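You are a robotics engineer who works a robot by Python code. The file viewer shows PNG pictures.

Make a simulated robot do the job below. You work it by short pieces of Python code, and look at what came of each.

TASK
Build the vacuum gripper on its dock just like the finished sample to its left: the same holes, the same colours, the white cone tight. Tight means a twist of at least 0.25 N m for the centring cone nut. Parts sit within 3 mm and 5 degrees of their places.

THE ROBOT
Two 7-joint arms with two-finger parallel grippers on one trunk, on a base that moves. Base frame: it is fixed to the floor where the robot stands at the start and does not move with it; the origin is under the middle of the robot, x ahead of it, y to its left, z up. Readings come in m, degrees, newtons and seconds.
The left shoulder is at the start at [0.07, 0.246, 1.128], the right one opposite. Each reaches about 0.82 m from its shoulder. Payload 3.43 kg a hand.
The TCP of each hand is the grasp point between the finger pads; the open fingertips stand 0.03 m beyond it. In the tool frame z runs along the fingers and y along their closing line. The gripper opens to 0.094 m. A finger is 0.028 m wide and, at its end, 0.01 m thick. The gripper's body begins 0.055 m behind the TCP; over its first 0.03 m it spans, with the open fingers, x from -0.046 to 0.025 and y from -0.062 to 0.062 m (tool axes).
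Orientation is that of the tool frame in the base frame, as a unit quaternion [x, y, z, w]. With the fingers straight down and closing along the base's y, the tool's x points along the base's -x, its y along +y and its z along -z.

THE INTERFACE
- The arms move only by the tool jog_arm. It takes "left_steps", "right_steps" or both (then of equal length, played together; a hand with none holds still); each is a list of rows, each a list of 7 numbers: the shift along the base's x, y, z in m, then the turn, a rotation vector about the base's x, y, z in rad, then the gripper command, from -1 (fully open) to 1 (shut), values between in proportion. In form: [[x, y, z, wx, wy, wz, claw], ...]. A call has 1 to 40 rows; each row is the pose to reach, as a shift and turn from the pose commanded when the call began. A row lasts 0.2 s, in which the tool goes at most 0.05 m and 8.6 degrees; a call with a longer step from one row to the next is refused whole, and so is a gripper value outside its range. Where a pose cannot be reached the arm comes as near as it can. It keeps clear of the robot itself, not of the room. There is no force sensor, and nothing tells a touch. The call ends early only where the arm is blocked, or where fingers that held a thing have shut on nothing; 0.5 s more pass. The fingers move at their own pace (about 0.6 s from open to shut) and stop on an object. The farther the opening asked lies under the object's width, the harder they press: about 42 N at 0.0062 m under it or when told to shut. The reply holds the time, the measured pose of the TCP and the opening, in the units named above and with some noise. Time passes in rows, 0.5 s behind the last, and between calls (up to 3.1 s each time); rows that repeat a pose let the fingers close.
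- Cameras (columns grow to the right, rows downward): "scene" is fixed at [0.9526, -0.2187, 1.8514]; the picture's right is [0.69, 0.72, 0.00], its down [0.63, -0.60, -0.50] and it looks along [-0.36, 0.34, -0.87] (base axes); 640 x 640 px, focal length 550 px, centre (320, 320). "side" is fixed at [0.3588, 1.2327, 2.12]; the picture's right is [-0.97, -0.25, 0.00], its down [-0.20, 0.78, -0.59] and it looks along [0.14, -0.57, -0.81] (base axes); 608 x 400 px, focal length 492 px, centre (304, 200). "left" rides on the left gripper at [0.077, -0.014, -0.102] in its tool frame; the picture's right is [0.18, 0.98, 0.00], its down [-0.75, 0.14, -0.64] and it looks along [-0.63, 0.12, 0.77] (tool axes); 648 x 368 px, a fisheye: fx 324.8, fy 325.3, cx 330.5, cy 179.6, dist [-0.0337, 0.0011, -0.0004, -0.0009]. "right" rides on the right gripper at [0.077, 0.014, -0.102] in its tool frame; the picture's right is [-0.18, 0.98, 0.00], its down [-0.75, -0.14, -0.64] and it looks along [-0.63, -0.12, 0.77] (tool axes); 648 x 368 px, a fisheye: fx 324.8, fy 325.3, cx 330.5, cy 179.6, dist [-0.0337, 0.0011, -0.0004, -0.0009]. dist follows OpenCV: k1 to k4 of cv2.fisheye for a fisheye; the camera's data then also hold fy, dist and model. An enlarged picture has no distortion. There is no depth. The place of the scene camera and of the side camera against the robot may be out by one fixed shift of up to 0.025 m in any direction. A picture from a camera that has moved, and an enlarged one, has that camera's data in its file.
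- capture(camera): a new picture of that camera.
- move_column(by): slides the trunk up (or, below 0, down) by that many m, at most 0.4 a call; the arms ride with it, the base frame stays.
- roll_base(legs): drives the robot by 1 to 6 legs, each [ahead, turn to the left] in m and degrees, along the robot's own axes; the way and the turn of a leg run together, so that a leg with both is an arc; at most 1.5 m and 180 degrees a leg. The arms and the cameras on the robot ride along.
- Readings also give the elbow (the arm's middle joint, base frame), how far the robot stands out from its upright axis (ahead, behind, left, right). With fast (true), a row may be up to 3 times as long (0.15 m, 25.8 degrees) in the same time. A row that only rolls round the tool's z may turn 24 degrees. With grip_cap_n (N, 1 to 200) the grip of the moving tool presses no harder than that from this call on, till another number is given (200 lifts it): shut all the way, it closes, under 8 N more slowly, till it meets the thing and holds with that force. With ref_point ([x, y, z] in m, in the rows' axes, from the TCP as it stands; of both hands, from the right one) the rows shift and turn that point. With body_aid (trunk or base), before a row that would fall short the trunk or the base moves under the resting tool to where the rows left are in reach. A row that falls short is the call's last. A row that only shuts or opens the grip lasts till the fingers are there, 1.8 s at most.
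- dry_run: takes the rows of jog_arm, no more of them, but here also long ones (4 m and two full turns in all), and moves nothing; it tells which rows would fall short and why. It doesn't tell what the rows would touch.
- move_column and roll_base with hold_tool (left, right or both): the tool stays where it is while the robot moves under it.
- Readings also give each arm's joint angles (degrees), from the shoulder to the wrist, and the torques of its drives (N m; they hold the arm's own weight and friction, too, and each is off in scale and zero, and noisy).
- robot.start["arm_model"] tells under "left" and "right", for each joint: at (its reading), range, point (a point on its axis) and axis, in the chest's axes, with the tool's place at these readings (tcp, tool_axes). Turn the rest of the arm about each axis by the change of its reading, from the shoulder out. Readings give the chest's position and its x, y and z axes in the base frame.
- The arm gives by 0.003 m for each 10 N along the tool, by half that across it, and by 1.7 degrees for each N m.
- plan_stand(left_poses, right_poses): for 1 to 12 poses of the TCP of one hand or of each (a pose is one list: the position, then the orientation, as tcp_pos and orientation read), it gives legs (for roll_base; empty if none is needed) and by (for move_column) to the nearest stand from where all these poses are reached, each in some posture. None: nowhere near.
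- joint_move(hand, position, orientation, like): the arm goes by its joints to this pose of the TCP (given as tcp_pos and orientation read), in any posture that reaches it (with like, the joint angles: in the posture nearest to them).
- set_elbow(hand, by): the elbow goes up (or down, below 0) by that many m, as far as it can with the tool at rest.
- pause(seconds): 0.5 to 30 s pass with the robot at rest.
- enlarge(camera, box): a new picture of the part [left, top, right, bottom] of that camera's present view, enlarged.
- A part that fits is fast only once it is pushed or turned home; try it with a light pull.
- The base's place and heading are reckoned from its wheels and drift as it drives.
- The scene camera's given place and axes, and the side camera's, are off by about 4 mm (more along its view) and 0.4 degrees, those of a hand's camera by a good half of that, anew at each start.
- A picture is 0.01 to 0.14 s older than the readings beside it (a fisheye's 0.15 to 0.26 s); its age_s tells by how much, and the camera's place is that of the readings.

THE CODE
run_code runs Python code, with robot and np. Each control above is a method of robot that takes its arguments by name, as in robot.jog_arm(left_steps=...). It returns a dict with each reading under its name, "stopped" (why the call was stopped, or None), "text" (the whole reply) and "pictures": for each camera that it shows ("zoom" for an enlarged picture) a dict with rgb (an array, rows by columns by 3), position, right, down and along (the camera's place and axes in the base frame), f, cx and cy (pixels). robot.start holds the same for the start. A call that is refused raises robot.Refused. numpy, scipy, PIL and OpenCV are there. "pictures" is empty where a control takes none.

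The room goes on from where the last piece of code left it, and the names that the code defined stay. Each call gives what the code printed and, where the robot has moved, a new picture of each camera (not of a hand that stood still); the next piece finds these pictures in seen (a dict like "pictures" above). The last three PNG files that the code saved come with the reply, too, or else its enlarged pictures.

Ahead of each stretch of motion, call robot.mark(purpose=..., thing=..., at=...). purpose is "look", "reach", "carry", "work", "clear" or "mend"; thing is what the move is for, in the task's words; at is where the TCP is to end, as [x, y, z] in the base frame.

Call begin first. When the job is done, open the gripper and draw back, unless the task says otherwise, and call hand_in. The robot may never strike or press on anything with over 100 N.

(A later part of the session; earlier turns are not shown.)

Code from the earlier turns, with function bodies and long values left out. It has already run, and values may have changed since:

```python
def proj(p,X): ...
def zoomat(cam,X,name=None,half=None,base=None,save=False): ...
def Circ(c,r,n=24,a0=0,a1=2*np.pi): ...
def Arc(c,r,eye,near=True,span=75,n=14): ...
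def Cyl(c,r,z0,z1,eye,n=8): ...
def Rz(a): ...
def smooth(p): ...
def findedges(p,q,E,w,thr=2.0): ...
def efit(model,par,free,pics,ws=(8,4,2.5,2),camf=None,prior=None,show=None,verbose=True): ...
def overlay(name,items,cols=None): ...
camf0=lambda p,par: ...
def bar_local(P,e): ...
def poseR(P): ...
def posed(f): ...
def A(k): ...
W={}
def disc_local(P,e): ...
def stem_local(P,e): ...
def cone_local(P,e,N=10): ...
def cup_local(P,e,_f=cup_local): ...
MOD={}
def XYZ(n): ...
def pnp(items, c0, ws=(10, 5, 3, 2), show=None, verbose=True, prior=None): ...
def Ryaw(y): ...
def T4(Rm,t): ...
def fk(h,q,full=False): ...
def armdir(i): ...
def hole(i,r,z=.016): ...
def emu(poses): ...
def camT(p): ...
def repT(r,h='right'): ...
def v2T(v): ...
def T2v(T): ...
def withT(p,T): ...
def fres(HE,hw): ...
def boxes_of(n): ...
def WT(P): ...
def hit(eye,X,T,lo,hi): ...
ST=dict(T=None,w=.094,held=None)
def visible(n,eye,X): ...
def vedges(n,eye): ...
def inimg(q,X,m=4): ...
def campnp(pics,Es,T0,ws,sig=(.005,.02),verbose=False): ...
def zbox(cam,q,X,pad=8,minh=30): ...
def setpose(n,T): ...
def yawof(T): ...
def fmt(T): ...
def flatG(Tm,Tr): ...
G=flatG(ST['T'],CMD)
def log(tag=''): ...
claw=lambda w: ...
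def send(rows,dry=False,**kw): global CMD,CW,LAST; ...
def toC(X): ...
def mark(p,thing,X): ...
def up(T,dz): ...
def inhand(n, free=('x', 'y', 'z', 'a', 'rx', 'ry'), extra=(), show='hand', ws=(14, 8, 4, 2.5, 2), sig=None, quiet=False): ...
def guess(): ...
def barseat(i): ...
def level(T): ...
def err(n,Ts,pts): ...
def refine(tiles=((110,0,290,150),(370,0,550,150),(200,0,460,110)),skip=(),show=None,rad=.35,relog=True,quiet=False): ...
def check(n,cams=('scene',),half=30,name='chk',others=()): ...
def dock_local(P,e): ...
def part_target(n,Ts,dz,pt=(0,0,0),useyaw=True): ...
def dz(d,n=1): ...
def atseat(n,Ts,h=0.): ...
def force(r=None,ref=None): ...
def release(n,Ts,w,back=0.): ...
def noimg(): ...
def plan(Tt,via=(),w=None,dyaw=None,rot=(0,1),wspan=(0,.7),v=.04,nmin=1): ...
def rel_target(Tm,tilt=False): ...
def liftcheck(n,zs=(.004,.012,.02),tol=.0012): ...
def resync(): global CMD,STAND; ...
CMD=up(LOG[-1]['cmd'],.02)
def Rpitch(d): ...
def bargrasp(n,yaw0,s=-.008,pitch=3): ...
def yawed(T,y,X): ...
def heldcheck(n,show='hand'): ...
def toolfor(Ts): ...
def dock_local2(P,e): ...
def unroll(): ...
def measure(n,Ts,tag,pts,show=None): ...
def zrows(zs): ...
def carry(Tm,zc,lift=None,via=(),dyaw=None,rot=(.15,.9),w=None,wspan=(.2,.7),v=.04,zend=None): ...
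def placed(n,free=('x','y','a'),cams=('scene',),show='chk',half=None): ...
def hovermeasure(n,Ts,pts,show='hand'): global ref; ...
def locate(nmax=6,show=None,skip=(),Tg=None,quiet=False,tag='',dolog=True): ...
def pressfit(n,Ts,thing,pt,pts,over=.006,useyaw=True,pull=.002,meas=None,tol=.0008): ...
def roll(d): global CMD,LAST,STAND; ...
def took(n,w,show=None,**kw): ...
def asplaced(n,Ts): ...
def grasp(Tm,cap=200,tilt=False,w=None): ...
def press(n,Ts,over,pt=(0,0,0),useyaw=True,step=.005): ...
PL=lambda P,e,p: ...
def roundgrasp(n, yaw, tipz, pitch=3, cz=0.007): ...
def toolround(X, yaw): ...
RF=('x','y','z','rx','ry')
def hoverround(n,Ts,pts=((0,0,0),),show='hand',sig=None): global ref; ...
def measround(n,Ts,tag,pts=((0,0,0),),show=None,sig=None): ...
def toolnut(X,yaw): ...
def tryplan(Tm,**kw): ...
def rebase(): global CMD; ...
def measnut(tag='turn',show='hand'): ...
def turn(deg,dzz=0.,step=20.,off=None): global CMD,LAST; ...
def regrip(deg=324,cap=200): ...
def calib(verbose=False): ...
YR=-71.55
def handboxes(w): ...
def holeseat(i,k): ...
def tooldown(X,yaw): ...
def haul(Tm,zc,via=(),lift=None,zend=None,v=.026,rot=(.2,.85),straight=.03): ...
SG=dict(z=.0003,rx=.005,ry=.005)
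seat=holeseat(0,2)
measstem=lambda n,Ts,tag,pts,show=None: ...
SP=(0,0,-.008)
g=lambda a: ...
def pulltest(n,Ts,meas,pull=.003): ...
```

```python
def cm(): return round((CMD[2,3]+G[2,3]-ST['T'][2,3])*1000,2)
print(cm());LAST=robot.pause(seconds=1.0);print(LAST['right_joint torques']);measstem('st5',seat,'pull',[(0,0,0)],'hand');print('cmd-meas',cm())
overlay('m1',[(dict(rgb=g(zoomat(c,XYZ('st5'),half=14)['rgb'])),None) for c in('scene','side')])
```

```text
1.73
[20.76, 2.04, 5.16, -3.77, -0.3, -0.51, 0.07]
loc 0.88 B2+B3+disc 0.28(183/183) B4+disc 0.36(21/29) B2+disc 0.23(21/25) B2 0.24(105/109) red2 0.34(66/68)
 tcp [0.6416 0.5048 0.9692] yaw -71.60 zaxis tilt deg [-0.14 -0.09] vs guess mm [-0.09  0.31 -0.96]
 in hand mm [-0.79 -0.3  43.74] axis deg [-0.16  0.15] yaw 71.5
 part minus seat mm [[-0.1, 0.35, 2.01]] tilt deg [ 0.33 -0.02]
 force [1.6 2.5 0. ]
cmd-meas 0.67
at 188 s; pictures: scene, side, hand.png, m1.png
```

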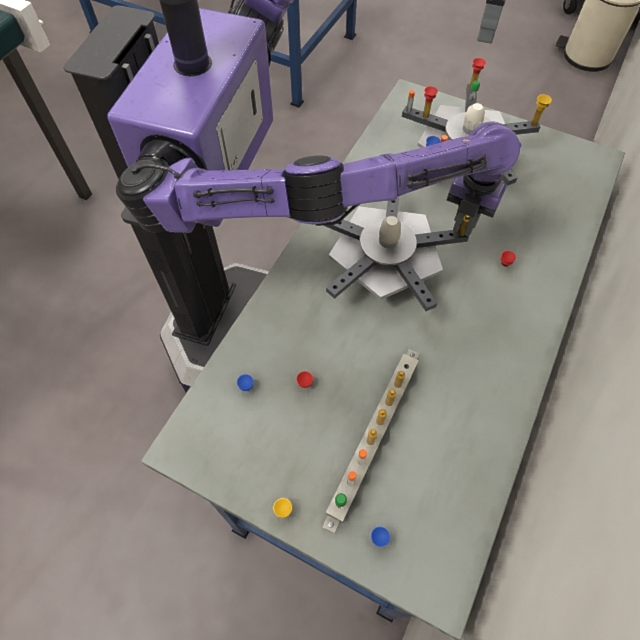

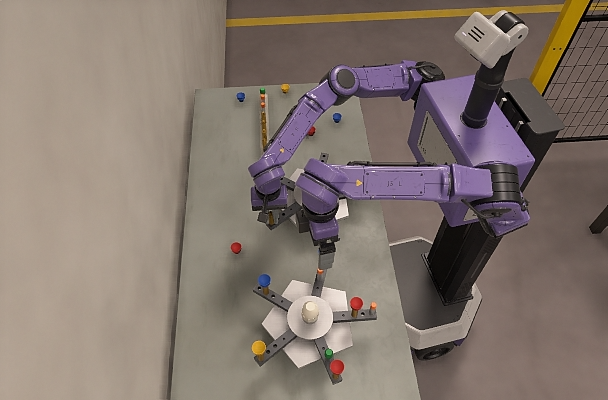

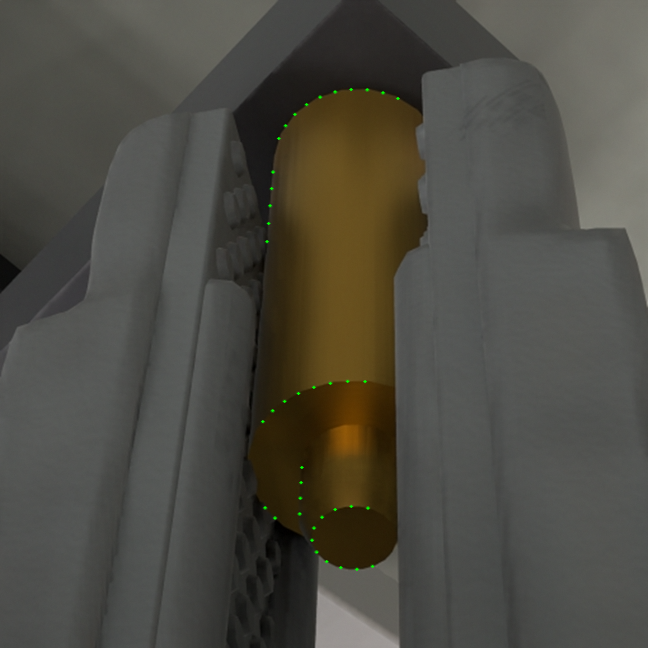

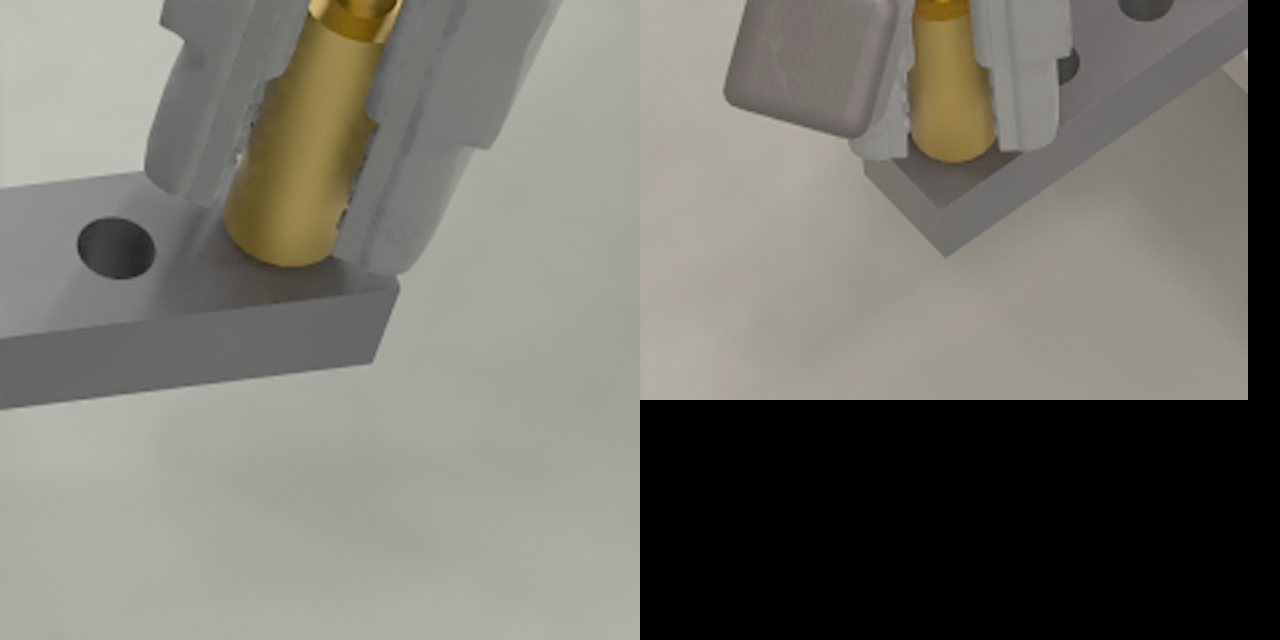

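```python
zrows([.006,.014,.021,.024]);hoverround('st5',seat,pts=[(0,0,-.014)],sig=SG,show=None)
q=camf0(zoomat('scene',XYZ('st5')-[0,0,.012],half=14),0)
SPG=lambda P,e:np.concatenate([Cyl((0,0),P['rl'],-P['L']+.002,-.006,e,8),Arc((0,0,-P['L']),P['rl']-.001,e,True,25,6),Arc((0,0,0),P['r'],e,True,60,14)])
efit(posed(SPG),dict(W['st5'],rl=.005,L=.014),['x','y','rl','L'],[q],ws=(8,4,2),show='m1')
T=part_target('st5',seat,.0165,(0,0,-.014),False);d=(T-CMD)[:3,3]
send([[d[0],d[1],z,0,0,0,1] for z in[d[2]*.5,d[2]]+list(d[2]-np.arange(1,9)*.001)]);measstem('st5',seat,'pressed',[(0,0,-.014)]);print(cm())
zrows(-np.arange(1,7)*.001);measstem('st5',seat,'pressed',[(0,0,-.014)]);print(cm())
```

```text
4 rows t=189.3 stopped=None w=0.0152 rep-cmd mm [-1.1  0.1  1.5] q [109.8, -0.8, 62.5, 51.1, 92.3, 99.3, -65.7] tq [20.26, 2.41, 4.62, -3.39, -0.06, 0.16, 0.04]
loc 0.84 B2+B3+disc 0.28(176/176) B4+disc 0.29(53/64) B2+cone+disc 0.41(88/107) B2 0.20(118/119) red2 0.35(65/67)
 tcp [0.642  0.5053 0.9934] yaw -71.61 zaxis tilt deg [0.05 0.14] vs guess mm [0.43 0.5  0.16]
 in hand mm [-0.8  -0.23 43.74] axis deg [-0.16  0.09] yaw 71.5
 part minus seat mm [[0.51, 1.11, 26.17]] tilt deg [ 0.09 -0.27]
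{'x': 0.64147, 'y': 0.5053, 'rl': 0.00496, 'L': 0.01504} med 0.16 inl 29/31
10 rows t=191.6 stopped=None w=0.0152 rep-cmd mm [-0.9  2.1  0.4] q [108.3, 0.0, 62.5, 52.9, 91.9, 96.8, -63.6] tq [18.63, 2.34, 4.66, -2.45, 0.08, 0.36, 0.11]
loc 0.88 B2+B3+disc 0.26(185/185) B4+disc 0.22(31/41) B2+disc 0.40(41/49) B2 0.19(104/109) red2 0.38(67/68)
 tcp [0.6413 0.5039 0.9771] yaw -71.58 zaxis tilt deg [0.14 0.18] vs guess mm [-0.22 -0.41  1.17]
 in hand mm [-0.79 -0.24 43.74] axis deg [-0.17  0.1 ] yaw 71.5
 part minus seat mm [[-0.15, -0.3, 9.85]] tilt deg [ 0.01 -0.31]
 force [-1.2 -0.8 -2.1]
-1.34
6 rows t=193.2 stopped=None w=0.0152 rep-cmd mm [-1.9  0.1 -0.7] q [107.5, -0.2, 62.4, 52.6, 91.8, 96.3, -63.4] tq [19.38, 1.69, 4.91, -3.48, -0.09, 0.05, 0.04]
loc 0.89 B2+B3+disc 0.27(183/183) B4+disc 0.17(26/29) B2+disc 0.29(20/25) B2 0.21(107/109) red2 0.37(67/68)
 tcp [0.6414 0.5039 0.9698] yaw -71.64 zaxis tilt deg [-0.02  0.09] vs guess mm [ 0.03 -0.29  0.98]
 in hand mm [-0.77 -0.26 43.72] axis deg [-0.16  0.11] yaw 71.5
 part minus seat mm [[-0.16, -0.3, 2.58]] tilt deg [ 0.17 -0.21]
 force [ 0.3  2.4 -1.9]
-0.05
at 193 s; pictures: scene, side, m1.png
```

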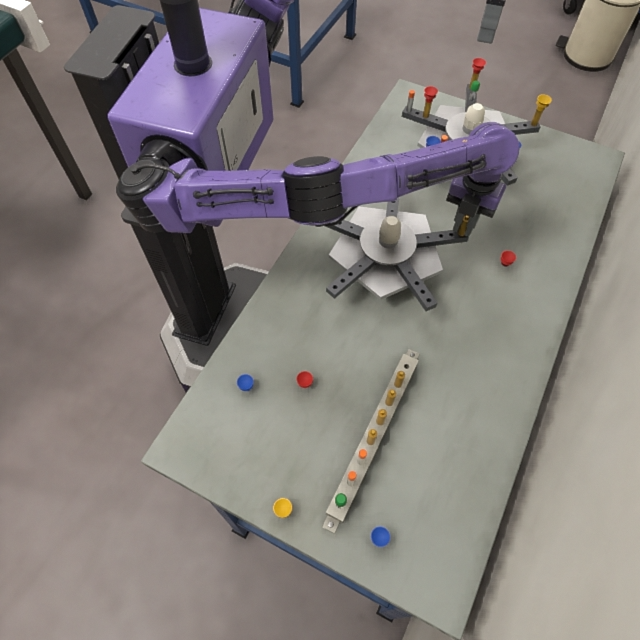

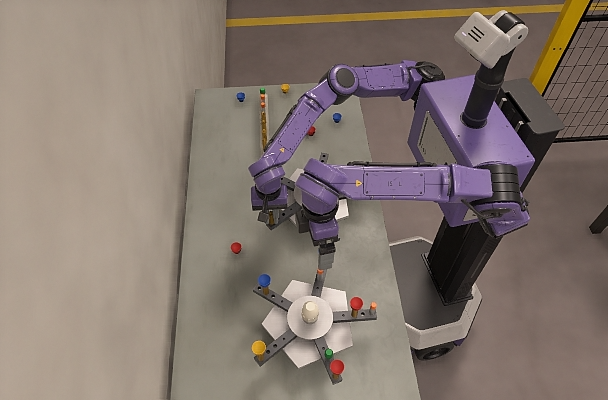

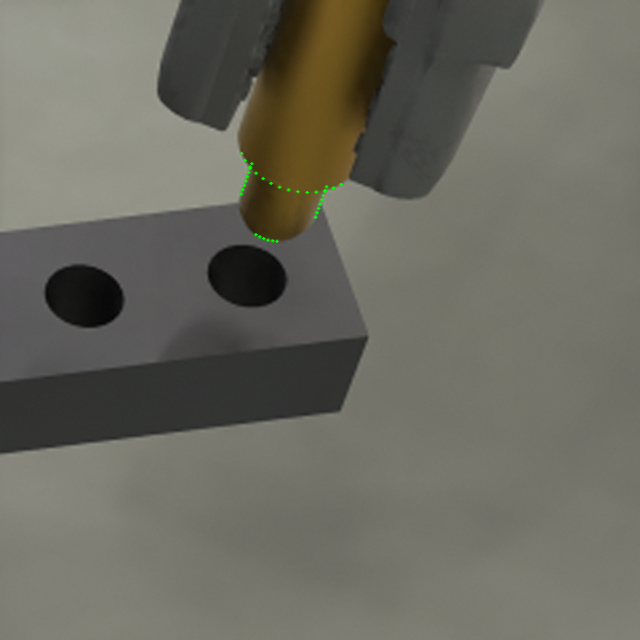

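```python
zrows([-.001,-.002,-.003]);measstem('st5',seat,'pressed',[(0,0,-.014)]);print(cm())
zrows([-.004,-.008,-.009,-.009]);measstem('st5',seat,'pressed',[(0,0,-.014)]);print(cm())
z0=ST['T'][2,3];d=(z0-G[2,3])-CMD[2,3]+.0014;zrows([d*.6,d,d,d,d,d]);measstem('st5',seat,'pull',[(0,0,-.014)]);print(cm(),'rose',(ST['T'][2,3]-z0)*1000);noimg()
```

```text
3 rows t=194.2 stopped=None w=0.0152 rep-cmd mm [-1.7  1.8  0.7] q [107.4, 0.1, 62.4, 53.2, 91.7, 95.7, -62.9] tq [18.52, 1.87, 4.43, -2.53, 0.13, 0.56, 0.05]
loc 0.86 B2+B3+disc 0.30(184/184) B4+disc 0.19(24/28) B2+disc 0.36(20/24) B2 0.24(105/109) red2 0.36(65/68)
 tcp [0.6412 0.5039 0.9676] yaw -71.61 zaxis tilt deg [0.11 0.18] vs guess mm [-0.32 -0.43  0.43]
 in hand mm [-0.79 -0.25 43.74] axis deg [-0.17  0.09] yaw 71.5
 part minus seat mm [[-0.22, -0.3, 0.4]] tilt deg [ 0.03 -0.31]
 force [-1.5 -0.6 -2.4]
-0.9
4 rows t=195.2 stopped=None w=0.0152 rep-cmd mm [-1.8  1.6  9.6] q [107.1, -0.1, 62.4, 52.7, 91.6, 95.5, -62.9] tq [9.35, 0.22, 1.11, -0.17, 0.21, 0.47, 0.07]
loc 0.88 B2+B3+disc 0.29(184/184) B4+disc 0.20(21/26) B2+disc 0.48(21/22) B2 0.20(108/109) red2 0.34(66/68)
 tcp [0.6409 0.5036 0.967 ] yaw -71.63 zaxis tilt deg [0.39 0.49] vs guess mm [-0.52 -0.61 -0.13]
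 in hand mm [-0.78 -0.24 43.72] axis deg [-0.16  0.1 ] yaw 71.5
 part minus seat mm [[-0.24, -0.21, -0.24]] tilt deg [-0.25 -0.61]
 force [ -0.8   1.9 -19.8]
-9.24
6 rows t=196.4 stopped=None w=0.0152 rep-cmd mm [-2.   1.7 -0.8] q [107.6, 0.4, 62.6, 53.8, 91.5, 95.5, -62.5] tq [18.87, 1.89, 4.9, -2.19, 0.36, 0.86, 0.08]
loc 0.87 B2+B3+disc 0.28(185/185) B4+disc 0.45(27/29) B2+disc 0.21(18/22) B2 0.21(106/109) red2 0.38(67/68)
 tcp [0.641  0.5038 0.9673] yaw -71.59 zaxis tilt deg [0.22 0.29] vs guess mm [-0.28 -0.19 -0.15]
 in hand mm [-0.79 -0.24 43.74] axis deg [-0.16  0.09] yaw 71.5
 part minus seat mm [[-0.39, -0.26, 0.02]] tilt deg [-0.08 -0.42]
 force [-2.9 -1.9 -1. ]
1.11 rose 0.28592793295589836
at 196 s; pictures: scene, side, none.png
```

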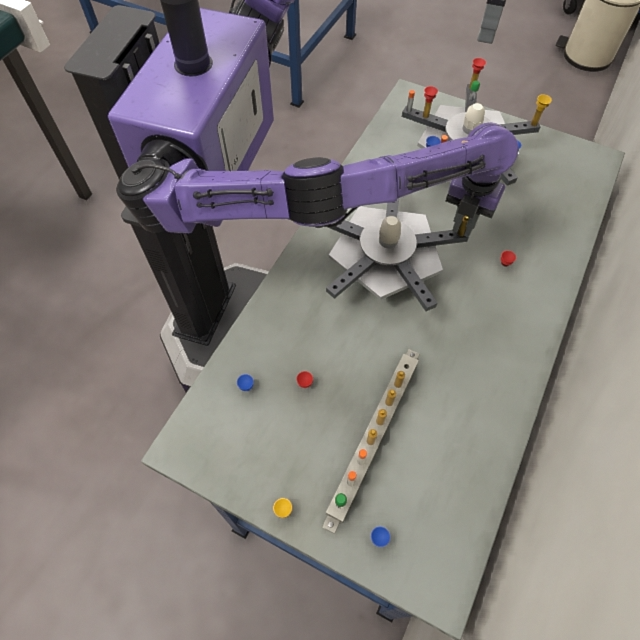

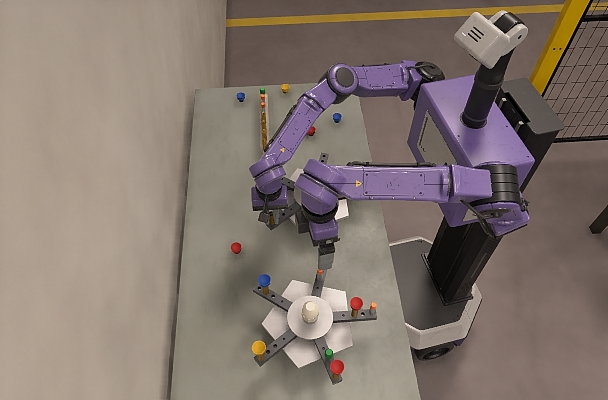

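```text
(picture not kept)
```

```python
zrows([.0018,.0018,.0018]);measstem('st5',seat,'pull',[(0,0,-.014)]);print(cm(),'rose',(ST['T'][2,3]-z0)*1000);noimg()
```

```text
3 rows t=197.1 stopped=None w=0.0152 rep-cmd mm [-0.5  0.4 -0.8] q [107.6, 0.3, 62.6, 53.4, 91.6, 95.9, -63.0] tq [20.26, 1.73, 4.94, -3.13, 0.07, 0.71, 0.05]
loc 0.89 B2+B3+disc 0.29(183/183) B4+disc 0.56(19/29) B2+disc 0.27(19/25) B2 0.24(107/109) red2 0.38(67/68)
 tcp [0.6413 0.5037 0.9687] yaw -71.58 zaxis tilt deg [0.08 0.21] vs guess mm [-0.07 -0.45 -0.51]
 in hand mm [-0.79 -0.24 43.73] axis deg [-0.16  0.08] yaw 71.5
 part minus seat mm [[-0.19, -0.42, 1.47]] tilt deg [ 0.04 -0.34]
 force [-1.7 -0.6  0.6]
1.48 rose 1.7217909419465771
at 197 s; pictures: scene, side, none.png
```

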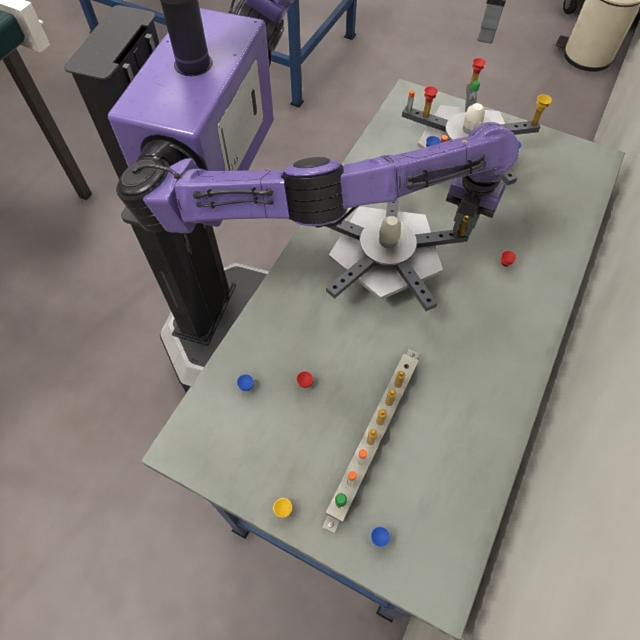

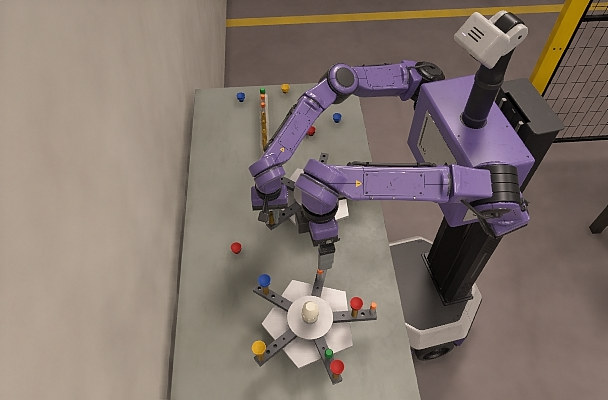

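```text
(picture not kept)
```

```python
mark('work','first brass stem',toC(tooldown(seat[:3,3],YR)[:3,3]))
send([[.0002,.0003,z,0,0,0,1] for z in(-.004,-.008)]);measstem('st5',seat,'pressed',[(0,0,0)])
def letgo(n,Ts,thing,w=.034):
    mark('clear',thing,CMD[:3,3]);back=(ST['T'][2,3]-G[2,3])-CMD[2,3]-.0008
    release(n,T4(np.eye(3),[(W[n]['x']+Ts[0,3])/2,(W[n]['y']+Ts[1,3])/2,Ts[2,3]]),w,back)
def fetch(n,thing,width,lift,via=(),zc=.995,tipz=.014,yaw=YR):
    calib();Tg=roundgrasp(n,yaw,tipz,pitch=0);mark('reach',thing,toC(Tg[:3,3]))
    carry(up(Tg,.048),zc,lift=lift,via=via,w=.034)
    locate(tag='pre');grasp(Tg);took(n,width,show=None,sig=dict(z=.0003,rx=.005,ry=.005),free=RF,quiet=True)
def bring(n,thing,Ts,yaw,zc,**kw):
    calib();mark('carry',thing,toC(tooldown(Ts[:3,3],yaw)[:3,3]))
    haul(tooldown(Ts[:3,3]+[0,0,.0195],yaw),zc,**kw)
    hoverround(n,Ts,pts=[(0,0,-.014)],sig=SG)
letgo('st5',seat,'first brass stem')
fetch('st4','second brass stem',.0152,1.06,via=[(.70,.36,1.03)])
seat=holeseat(1,2)
bring('st4','second brass stem',seat,-60,1.05,lift=1.0,via=[(.64,.32,1.085),(.53,.44,1.08)])
```

```text
2 rows t=197.9 stopped=None w=0.0152 rep-cmd mm [-0.4  1.7  4.9] q [107.1, -0.1, 62.5, 52.7, 91.5, 95.8, -63.1] tq [14.73, 0.8, 3.21, -1.86, 0.05, 0.24, 0.11]
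loc 0.89 B2+B3+disc 0.26(184/184) B4+disc 0.34(23/27) B2+disc 0.25(18/23) B2 0.24(107/109) red2 0.41(66/68)
 tcp [0.6413 0.5038 0.967 ] yaw -71.66 zaxis tilt deg [-0.    0.14] vs guess mm [-0.14 -0.38  0.07]
 in hand mm [-0.78 -0.23 43.72] axis deg [-0.16  0.08] yaw 71.5
 part minus seat mm [[-0.2, -0.42, -0.24]] tilt deg [ 0.13 -0.27]
 force [ -0.4   2.4 -10.3]
2 rows t=198.9 stopped=None w=0.0340 rep-cmd mm [0.6 0.2 1. ] q [107.2, -0.1, 62.4, 52.7, 91.5, 96.0, -63.2] tq [19.08, 1.43, 4.82, -3.29, -0.08, 0.15, 0.03]
14 rows t=202.3 stopped=None w=0.0340 rep-cmd mm [-1.1  1.5  0.4] q [121.7, 51.2, 47.3, 87.5, 84.3, 89.2, -80.0] tq [15.22, -3.26, 6.7, -1.78, -0.12, -0.01, 0.12]
loc 0.91 st3+st4 0.40(100/110) st2+st3 0.30(82/88) st2 0.41(44/45) blue1+red1 0.12(122/123)
 tcp [0.7632 0.1824 0.9489] yaw -71.55 zaxis tilt deg [ 0.07 -0.15] vs guess mm [ 0.34  1.24 -3.88]
5 rows t=203.9 stopped=None w=0.0150 rep-cmd mm [-2.3 -0.   0.1] q [116.1, 51.4, 47.2, 87.4, 84.1, 82.8, -77.0] tq [14.88, -3.43, 6.41, -1.78, 0.04, 0.14, 0.05]
loc 0.98 red1 0.08(58/58)
 tcp [0.7632 0.18   0.9009] yaw -71.54 zaxis tilt deg [ 0.12 -0.12] vs guess mm [ 0.07 -1.    0.06]
 in hand mm [ 1.42 -0.24 44.91] axis deg [-0.14 -0.45] yaw 71.52
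27 rows t=209.8 stopped=None w=0.0150 rep-cmd mm [-0.4  1.6 -0.2] q [118.0, 0.9, 69.3, 85.9, 94.9, 88.4, -42.0] tq [14.98, 3.78, 6.15, -3.09, -0.14, -0.01, 0.11]
loc 0.90 B4+st5 0.29(140/144) B3 0.14(26/33) B4 0.42(24/25) red2 0.10(78/78)
 tcp [0.4567 0.5011 0.9883] yaw -60.09 zaxis tilt deg [-0.24 -0.06] vs guess mm [-0.86  0.14 -0.42]
 in hand mm [ 1.44 -0.21 44.87] axis deg [-0.16 -0.16] yaw 71.5
 part minus seat mm [[-0.98, 0.36, 19.97]] tilt deg [ 0.18 -0.15]
at 210 s; pictures: scene, right, side, hand.png
```

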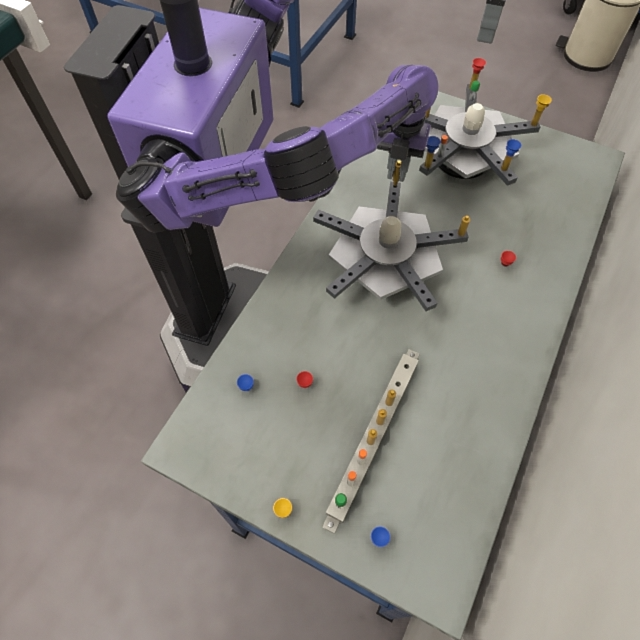

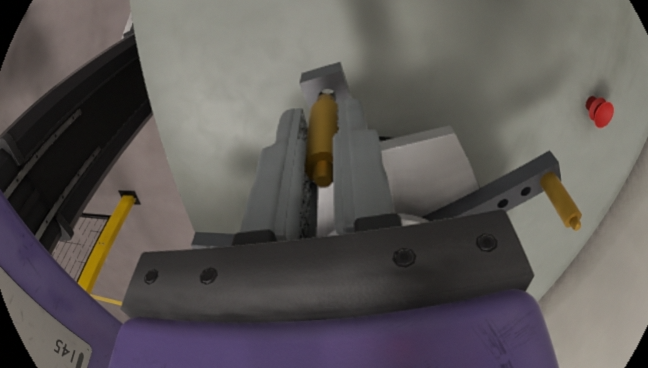

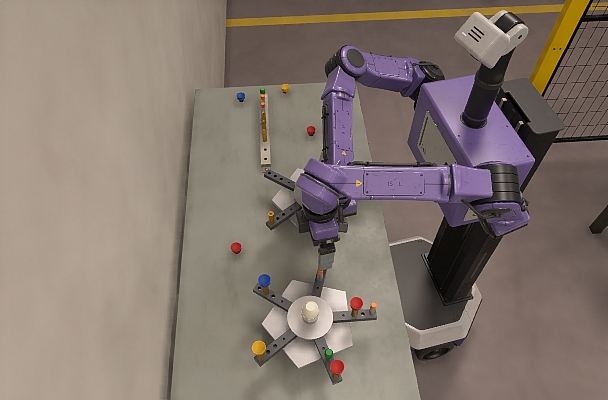

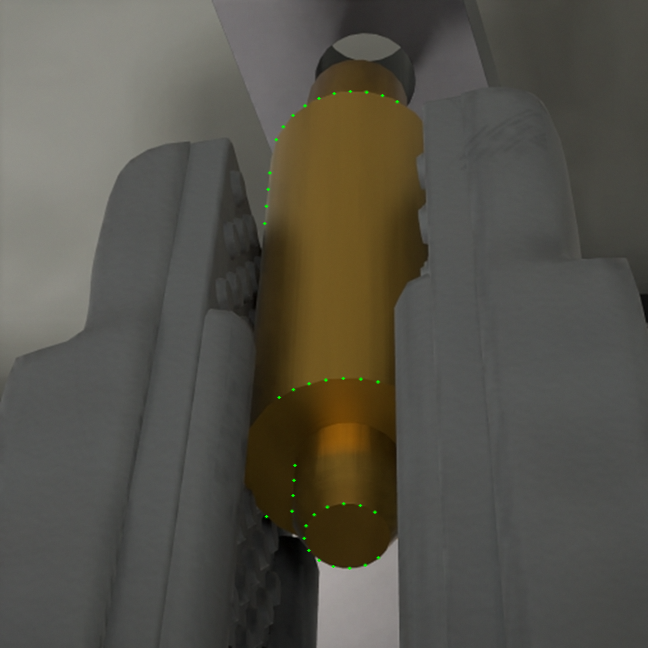

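```python
def seatit(n,thing,Ts,over=.007,meas=None,tol=.0008,pt=SP):
    mark('work',thing,CMD[:3,3]-[0,0,W[n]['z']-Ts[2,3]]);press(n,Ts,over,pt,False);(meas or measstem)(n,Ts,'pressed',[(0,0,0)],'hand')
    assert W[n]['z']-Ts[2,3]<tol,'not seated'
seatit('st4','second brass stem',seat,over=.008)
pulltest('st4',seat,measstem)
```

```text
8 rows t=211.7 stopped=None w=0.0150 rep-cmd mm [-0.5  1.1  8.5] q [116.0, 0.7, 68.2, 86.4, 93.6, 86.0, -40.3] tq [9.06, 0.47, 2.58, -0.49, 0.3, 0.2, 0.06]
loc 0.91 B4+st5 0.24(109/114) red2 0.15(78/78)
 tcp [0.4584 0.5011 0.9682] yaw -60.21 zaxis tilt deg [-0.11  0.29] vs guess mm [ 0.78  0.31 -0.36]
 in hand mm [ 1.49 -0.23 44.76] axis deg [-0.11 -0.09] yaw 71.5
 part minus seat mm [[0.85, 0.63, 0.04]] tilt deg [ 0.09 -0.43]
 force [ -2.3   1.3 -15. ]
3 rows t=212.7 stopped=None w=0.0150 rep-cmd mm [-0.7  0.2 -0.8] q [116.2, 1.0, 68.4, 86.4, 93.9, 86.6, -40.8] tq [16.27, 4.18, 6.21, -3.36, -0.18, 0.3, 0.03]
loc 0.92 B4+st5 0.25(113/116) red2 0.16(78/78)
 tcp [0.4587 0.5007 0.9697] yaw -60.15 zaxis tilt deg [-0.35  0.1 ] vs guess mm [ 1.21  0.24 -0.52]
 in hand mm [ 1.47 -0.24 44.78] axis deg [-0.12 -0.07] yaw 71.5
 part minus seat mm [[1.02, 0.07, 1.46]] tilt deg [ 0.35 -0.24]
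 force [ 0.5 -1.7  2.8]
 rose mm 1.43
at 213 s; pictures: scene, right, side, hand.png
```

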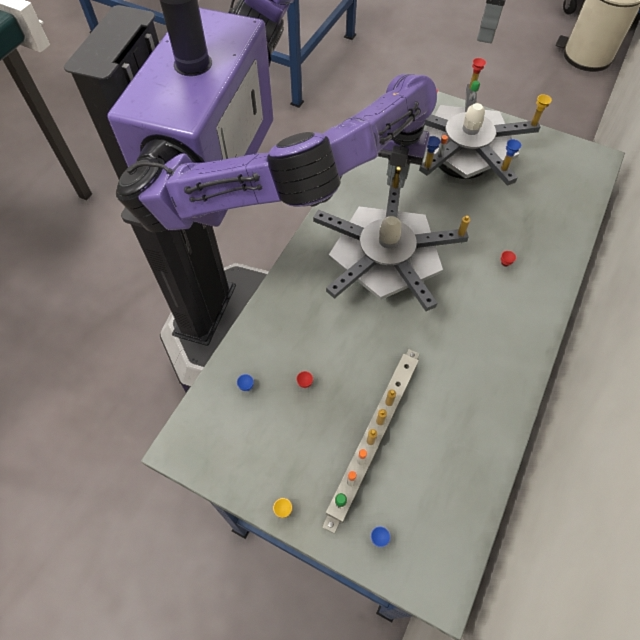

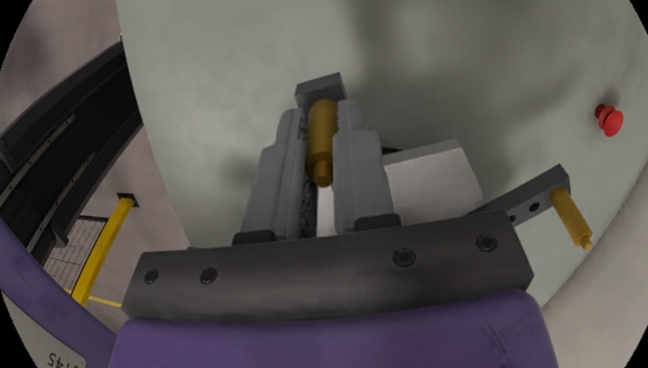

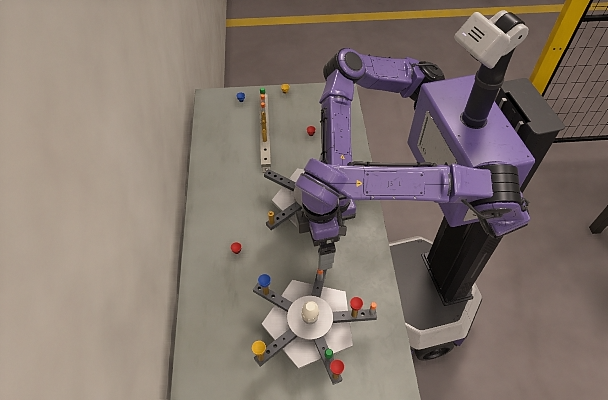

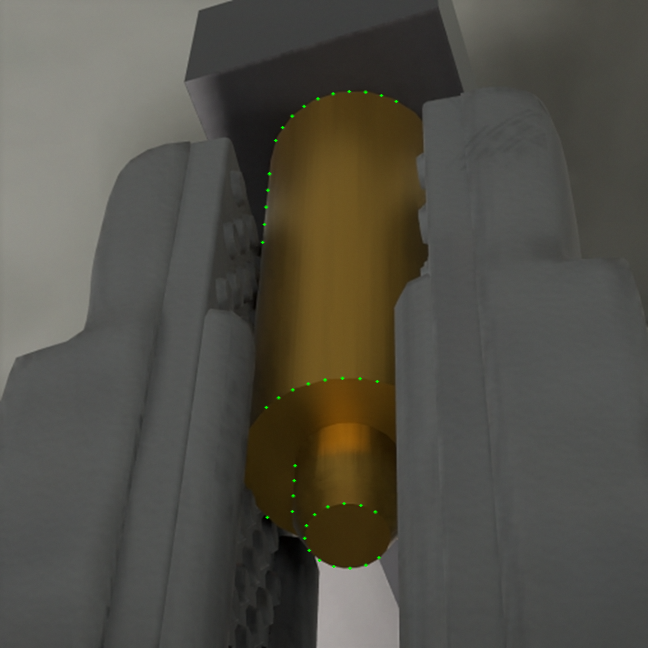

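```python
send([[-.0005,-.0002,z,0,0,0,1] for z in(-.004,-.008)]);measstem('st4',seat,'pressed',[(0,0,0)])
turn(-45,step=15)
if LAST['right_joint torques'][6]<.25: turn(-50,step=17)
measstem('st4',seat,'turn',[(0,0,0)],'hand')
pulltest('st4',seat,measstem)
```

```text
2 rows t=213.5 stopped=None w=0.0150 rep-cmd mm [-1.3  0.2  5. ] q [116.2, 0.5, 68.2, 86.4, 93.5, 86.4, -40.3] tq [12.12, 1.22, 4.16, -1.4, 0.34, 0.09, 0.02]
loc 0.91 B4+st5 0.21(111/114) red2 0.15(78/78)
 tcp [0.4581 0.5007 0.9684] yaw -60.24 zaxis tilt deg [-0.15  0.22] vs guess mm [0.42 0.03 0.35]
 in hand mm [ 1.5  -0.23 44.72] axis deg [-0.09 -0.07] yaw 71.5
 part minus seat mm [[0.57, 0.16, 0.19]] tilt deg [ 0.14 -0.32]
 force [-2.2  0.7 -8.1]
turn -45: 3 rows t=215.0 stopped=None w=0.0150 q [116.2, 0.6, 68.2, 86.7, 93.6, 86.1, 4.8] tq [12.15, 2.32, 4.11, -0.82, 0.18, 0.12, 0.15]
turn -50: 3 rows t=216.2 stopped=None w=0.0150 q [117.0, 0.0, 67.2, 86.7, 95.1, 84.9, 54.9] tq [12.1, 2.74, 3.84, -1.09, 0.18, 0.24, 0.14]
loc 0.77 sb1+sr2 0.23(71/79) B3 1.34(38/104) B2+cone+disc 0.46(77/129) B2 0.11(63/63) cone+disc 0.92(12/28)
 tcp [0.4558 0.5008 0.9678] yaw -154.16 zaxis tilt deg [0.27 0.02] vs guess mm [ 0.73 -0.1  -0.63]
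 in hand mm [ 1.48 -0.25 44.73] axis deg [-0.09  0.02] yaw 71.5
 part minus seat mm [[0.72, -0.14, -0.4]] tilt deg [-0.34 -0.08]
 force [-0.8 -2.2 -6.9]
3 rows t=217.0 stopped=None w=0.0150 rep-cmd mm [-0.2 -0.3  0. ] q [117.3, 0.2, 67.4, 86.8, 95.4, 85.3, 54.8] tq [15.99, 4.34, 6.33, -3.16, -0.03, 0.22, 0.04]
loc 0.82 sb1 0.19(72/78) B3 0.57(58/107) B2+cone+disc 0.39(92/137) B2 0.17(59/59) cone 0.82(13/27)
 tcp [0.4554 0.5005 0.9695] yaw -155.03 zaxis tilt deg [ 0.16 -0.11] vs guess mm [ 0.29 -0.5  -1.15]
 in hand mm [ 1.48 -0.26 44.76] axis deg [-0.12  0.01] yaw 71.5
 part minus seat mm [[0.21, -0.63, 1.24]] tilt deg [-0.27  0.05]
 force [ 0.3 -1.9  2.7]
 rose mm 1.67
at 217 s; pictures: scene, right, side, hand.png
```

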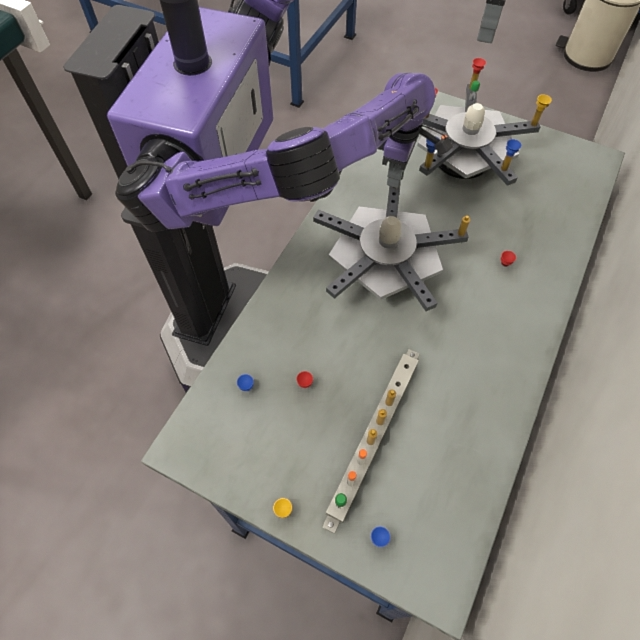

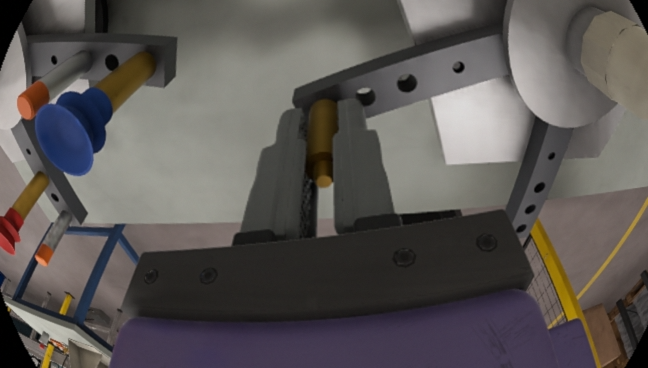

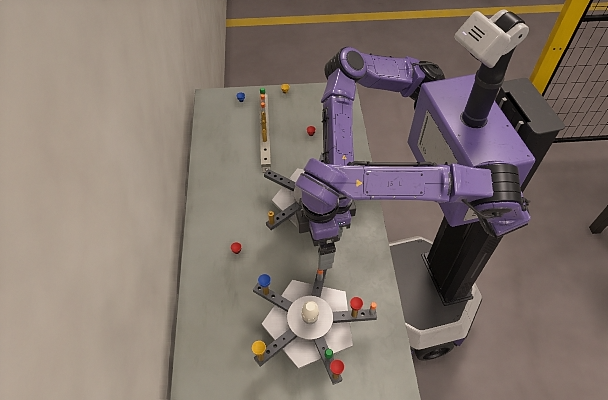

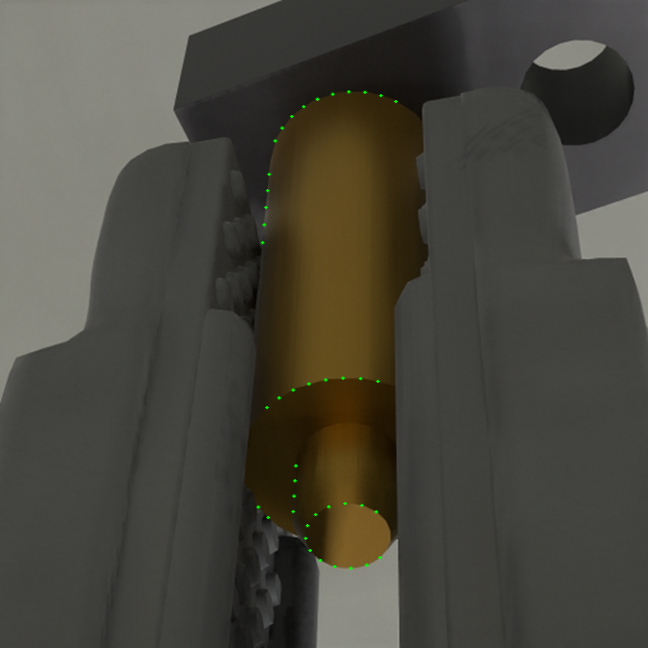

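```python
import warnings;warnings.filterwarnings('ignore')
def survey(ns,cams=('scene',),quiet=False):
    for n in ns:
        free=['x','y','a'] if n[0]=='B' else ['x','y','rx','ry'] if n[:2] in('st','or','gr') else ['x','y']
        c=(WT(W[n])@([.03,0,0,1] if n[0]=='B' else [0,0,.025,1]))[:3];pp=[]
        for cam in cams:
            p=camf0(zoomat(cam,c,half=45),0);e=p['position'];E=MOD[n](W[n],e);v=visible(n,e,E[:,0]);p['_L']=(E[v]-XYZ(n))@poseR(W[n])
            if v.sum()<40: continue
            m=lambda P,e,p:p['_L']@poseR(P).T+[P['x'],P['y'],P['z']];pr={k:(W[n][k],.001 if k in'xy' else .005) for k in free}
            r=efit(m,W[n],free,[p],ws=(4,2),prior=pr,verbose=False);ee,nn,ok=r['_ob'][0]
            if ((np.abs(((proj(p,m(r,0,p)[:,0])-ee)*nn).sum(1))<1)&ok).mean()>.7: pp.append(p)
        if not pp: print(' ',n,'hidden');continue
        r=efit(m,W[n],free,pp,ws=(4,2),prior=pr,verbose=False)
        if not quiet: print(' ',n,len(pp),'shift',[round(float(r[k]-W[n][k])*1000,2) for k in free],'med %.2f'%r['_med'])
        W[n].update({k:r[k] for k in free})
def fetch(n,thing,width,lift,via=(),zc=.995,tipz=.014,yaw=YR,look=(),dyaw=None):
    calib();Tg=roundgrasp(n,yaw,tipz,pitch=0);mark('reach',thing,toC(Tg[:3,3]))
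    carry(up(Tg,.048),zc,lift=lift,via=via,w=.034,dyaw=dyaw)
    locate(tag='pre',Tg=G@CMD);survey(look,('scene','side'));grasp(Tg);took(n,width,show=None,sig=dict(z=.0003,rx=.005,ry=.005),free=RF,quiet=True)
zrows([-.004,-.008]);measstem('st4',seat,'pressed',[(0,0,0)])
letgo('st4',seat,'second brass stem')
fetch('st3','third brass stem',.0152,1.08,via=[(.62,.33,1.06)],look=['B2','B3','B4','st5','st4'])
seat=holeseat(2,0)
bring('st3','third brass stem',seat,YR,1.03,lift=1.0,via=[(.56,.27,1.035)])
```

```text
2 rows t=217.8 stopped=None w=0.0150 rep-cmd mm [-2.2  1.3  6. ] q [116.8, -0.1, 67.2, 86.4, 95.1, 85.1, 54.9] tq [10.29, 1.38, 2.95, -1.72, -0.24, -0.25, 0.04]
loc 0.85 sb1+sr2 0.24(72/79) B3 0.66(58/107) B2+cone+disc 0.39(90/138) B2 0.14(58/58)
 tcp [0.4553 0.5005 0.9677] yaw -155.07 zaxis tilt deg [ 0.21 -0.1 ] vs guess mm [ 0.13 -0.59 -0.87]
 in hand mm [ 1.43 -0.27 44.82] axis deg [-0.12  0.03] yaw 71.5
 part minus seat mm [[0.12, -0.58, -0.54]] tilt deg [-0.31  0.02]
 force [ -0.2   3.  -13.3]
2 rows t=218.8 stopped=None w=0.0340 rep-cmd mm [-1.1 -0.1  0.7] q [116.7, 0.1, 67.3, 86.8, 95.2, 84.8, 55.1] tq [15.73, 3.26, 6.03, -3.19, -0.12, 0.18, 0.04]
18 rows t=222.9 stopped=None w=0.0340 rep-cmd mm [-0.9  0.5 -1.7] q [125.0, 55.1, 42.9, 86.9, 84.3, 89.2, -85.1] tq [14.63, -4.24, 6.84, -1.84, -0.02, 0.01, 0.03]
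loc 0.87 st2+st3 0.37(101/109) st1+st2 0.25(83/88) st1 0.44(39/46) blue1+red1 0.20(129/129) blue1 0.33(27/27)
 tcp [0.7765 0.141  0.9475] yaw -71.76 zaxis tilt deg [ 0.15 -0.14] vs guess mm [ 0.1  -0.09 -0.5 ]
  B2 1 shift [-0.0, 0.0, 0.18] med 0.17
  B3 1 shift [0.33, -0.32, 3.63] med 0.31
  B4 2 shift [-0.16, 0.03, 0.6] med 0.16
  st5 2 shift [-0.12, 0.11, -1.75, 0.01] med 0.14
  st4 1 shift [0.21, -0.39, -3.34, -2.01] med 0.13
5 rows t=224.5 stopped=None w=0.0151 rep-cmd mm [-1.   0.2  0.5] q [118.8, 54.8, 43.3, 86.4, 84.8, 82.6, -82.5] tq [15.39, -4.46, 6.84, -2.06, -0.04, 0.11, 0.06]
loc 0.97 blue1+red1 0.10(152/156)
 tcp [0.7762 0.1416 0.8995] yaw -71.23 zaxis tilt deg [ 0.11 -0.12] vs guess mm [-0.25  0.45 -0.01]
 in hand mm [-0.48 -0.24 43.41] axis deg [-0.26 -0.1 ] yaw 71.17
23 rows t=229.6 stopped=None w=0.0151 rep-cmd mm [-0.1  1.2 -0.7] q [127.1, 28.9, 66.3, 124.4, 91.8, 82.9, -19.5] tq [11.84, 0.77, 5.65, -2.35, -0.17, -0.01, 0.11]
loc 0.83 B1+B5+cone+disc 0.37(122/192) B2+disc 0.16(120/127) B1+B4+B5+disc 0.18(110/115) B1 2.42(2/23)
 tcp [0.4437 0.3414 0.9876] yaw -71.84 zaxis tilt deg [-0.04  0.05] vs guess mm [0.53 0.16 1.35]
 in hand mm [-0.45 -0.2  43.41] axis deg [-0.26 -0.07] yaw 71.17
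 part minus seat mm [[0.36, 0.64, 20.35]] tilt deg [ 0.06 -0.32]
at 230 s; pictures: scene, right, side, hand.png
```

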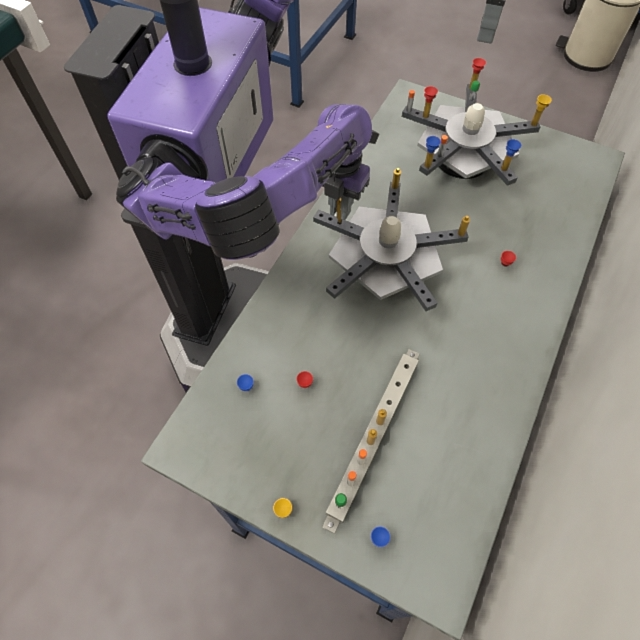

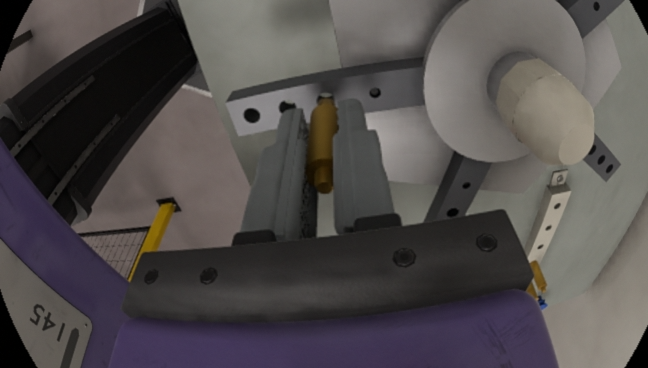

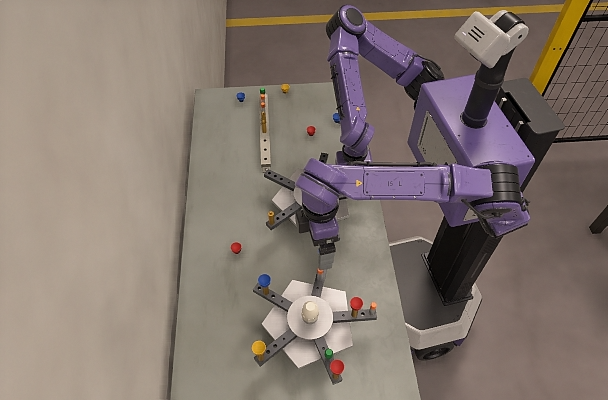

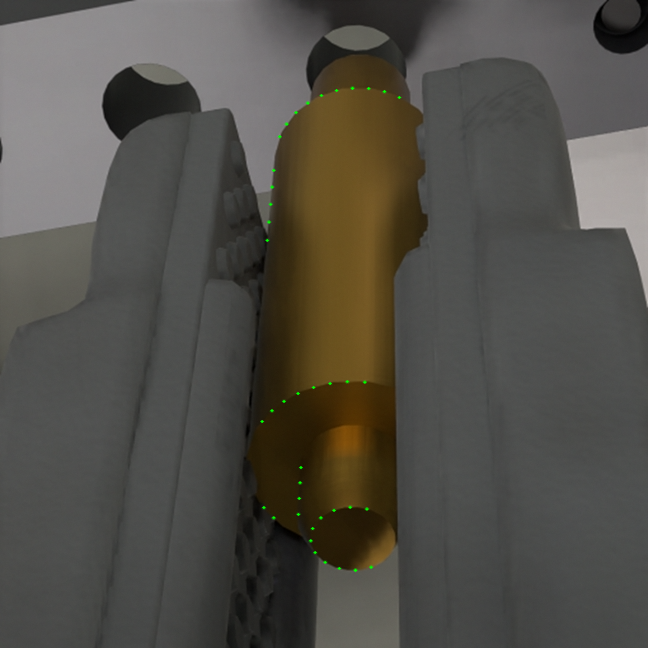

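```python
survey(['B1','B5'],('scene','side'))
seatit('st3','third brass stem',seat)
letgo('st3',seat,'third brass stem')
fetch('st2','fourth brass stem',.0152,1.06,via=[(.58,.24,1.03)],look=['B2','st3'])
seat=holeseat(4,1)
bring('st2','fourth brass stem',seat,YR,1.02,lift=.98)
```

```text
B1 1 shift [-0.11, -0.04, -1.98] med 0.16
  B5 2 shift [0.03, -0.1, 2.14] med 0.18
7 rows t=231.3 stopped=None w=0.0151 rep-cmd mm [-0.7  0.2  7.1] q [125.2, 28.0, 64.7, 125.0, 89.5, 80.3, -17.1] tq [7.17, -1.31, 2.05, 0.71, 0.37, -0.16, 0.11]
loc 0.88 cone+disc 0.49(105/131) B2+disc 0.20(97/100) B1+B4+disc 0.22(115/119)
 tcp [0.4432 0.341  0.9671] yaw -71.79 zaxis tilt deg [0.1  0.09] vs guess mm [-0.12  0.16 -0.01]
 in hand mm [-0.47 -0.23 43.38] axis deg [-0.23 -0.01] yaw 71.17
 part minus seat mm [[-0.04, 0.16, -0.09]] tilt deg [-0.04 -0.31]
 force [ -3.1  -0.2 -14.7]
2 rows t=232.2 stopped=None w=0.0337 rep-cmd mm [-2.1 -0.4  0.3] q [125.0, 27.9, 64.7, 124.9, 89.8, 80.5, -17.3] tq [12.69, 1.46, 5.95, -1.95, 0.0, 0.15, 0.04]
16 rows t=235.8 stopped=None w=0.0337 rep-cmd mm [-1.8  2.3  1. ] q [126.7, 58.7, 40.9, 84.9, 82.9, 91.0, -91.0] tq [14.3, -5.19, 6.8, -1.66, -0.14, 0.01, 0.1]
loc 0.86 st1+st2 0.37(98/110) or2+st1 0.17(81/86) or2 0.23(37/39) blue1+red1 0.13(117/117) blue1 0.16(38/39)
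 tcp [0.7891 0.1023 0.9491] yaw -71.75 zaxis tilt deg [-0.2  -0.28] vs guess mm [-0.62  1.    1.11]
  B2 1 shift [0.02, -0.03, 0.31] med 0.18
  st3 1 shift [0.05, 0.16, 0.64, 0.18] med 0.10
5 rows t=237.6 stopped=None w=0.0151 rep-cmd mm [-2.6  0.4  0.9] q [120.4, 59.1, 41.5, 84.6, 83.9, 83.5, -88.5] tq [14.37, -5.2, 6.79, -1.86, 0.0, 0.11, 0.03]
loc 0.95 blue1+red1 0.11(133/133)
 tcp [0.7903 0.1001 0.8996] yaw -71.25 zaxis tilt deg [0.16 0.01] vs guess mm [ 0.56 -1.19 -1.5 ]
 in hand mm [ 1.25 -0.27 43.52] axis deg [-0.24  0.  ] yaw 71.17
17 rows t=241.4 stopped=None w=0.0151 rep-cmd mm [-0.3  0.4 -0. ] q [120.6, 31.5, 55.7, 87.3, 90.3, 90.9, -62.4] tq [16.94, -0.15, 6.44, -2.54, -0.14, 0.02, 0.12]
loc 0.80 B5+disc 0.22(102/118) cone+disc+st3 0.18(162/196) B1+disc 0.19(160/166)
 tcp [0.6814 0.3343 0.9881] yaw -71.67 zaxis tilt deg [-0.   -0.36] vs guess mm [1.37 0.44 1.75]
 in hand mm [ 1.38 -0.13 43.55] axis deg [-0.2  -0.09] yaw 71.17
 part minus seat mm [[1.48, 0.09, 20.81]] tilt deg [-0.02  0.15]
at 241 s; pictures: scene, right, side, hand.png
```

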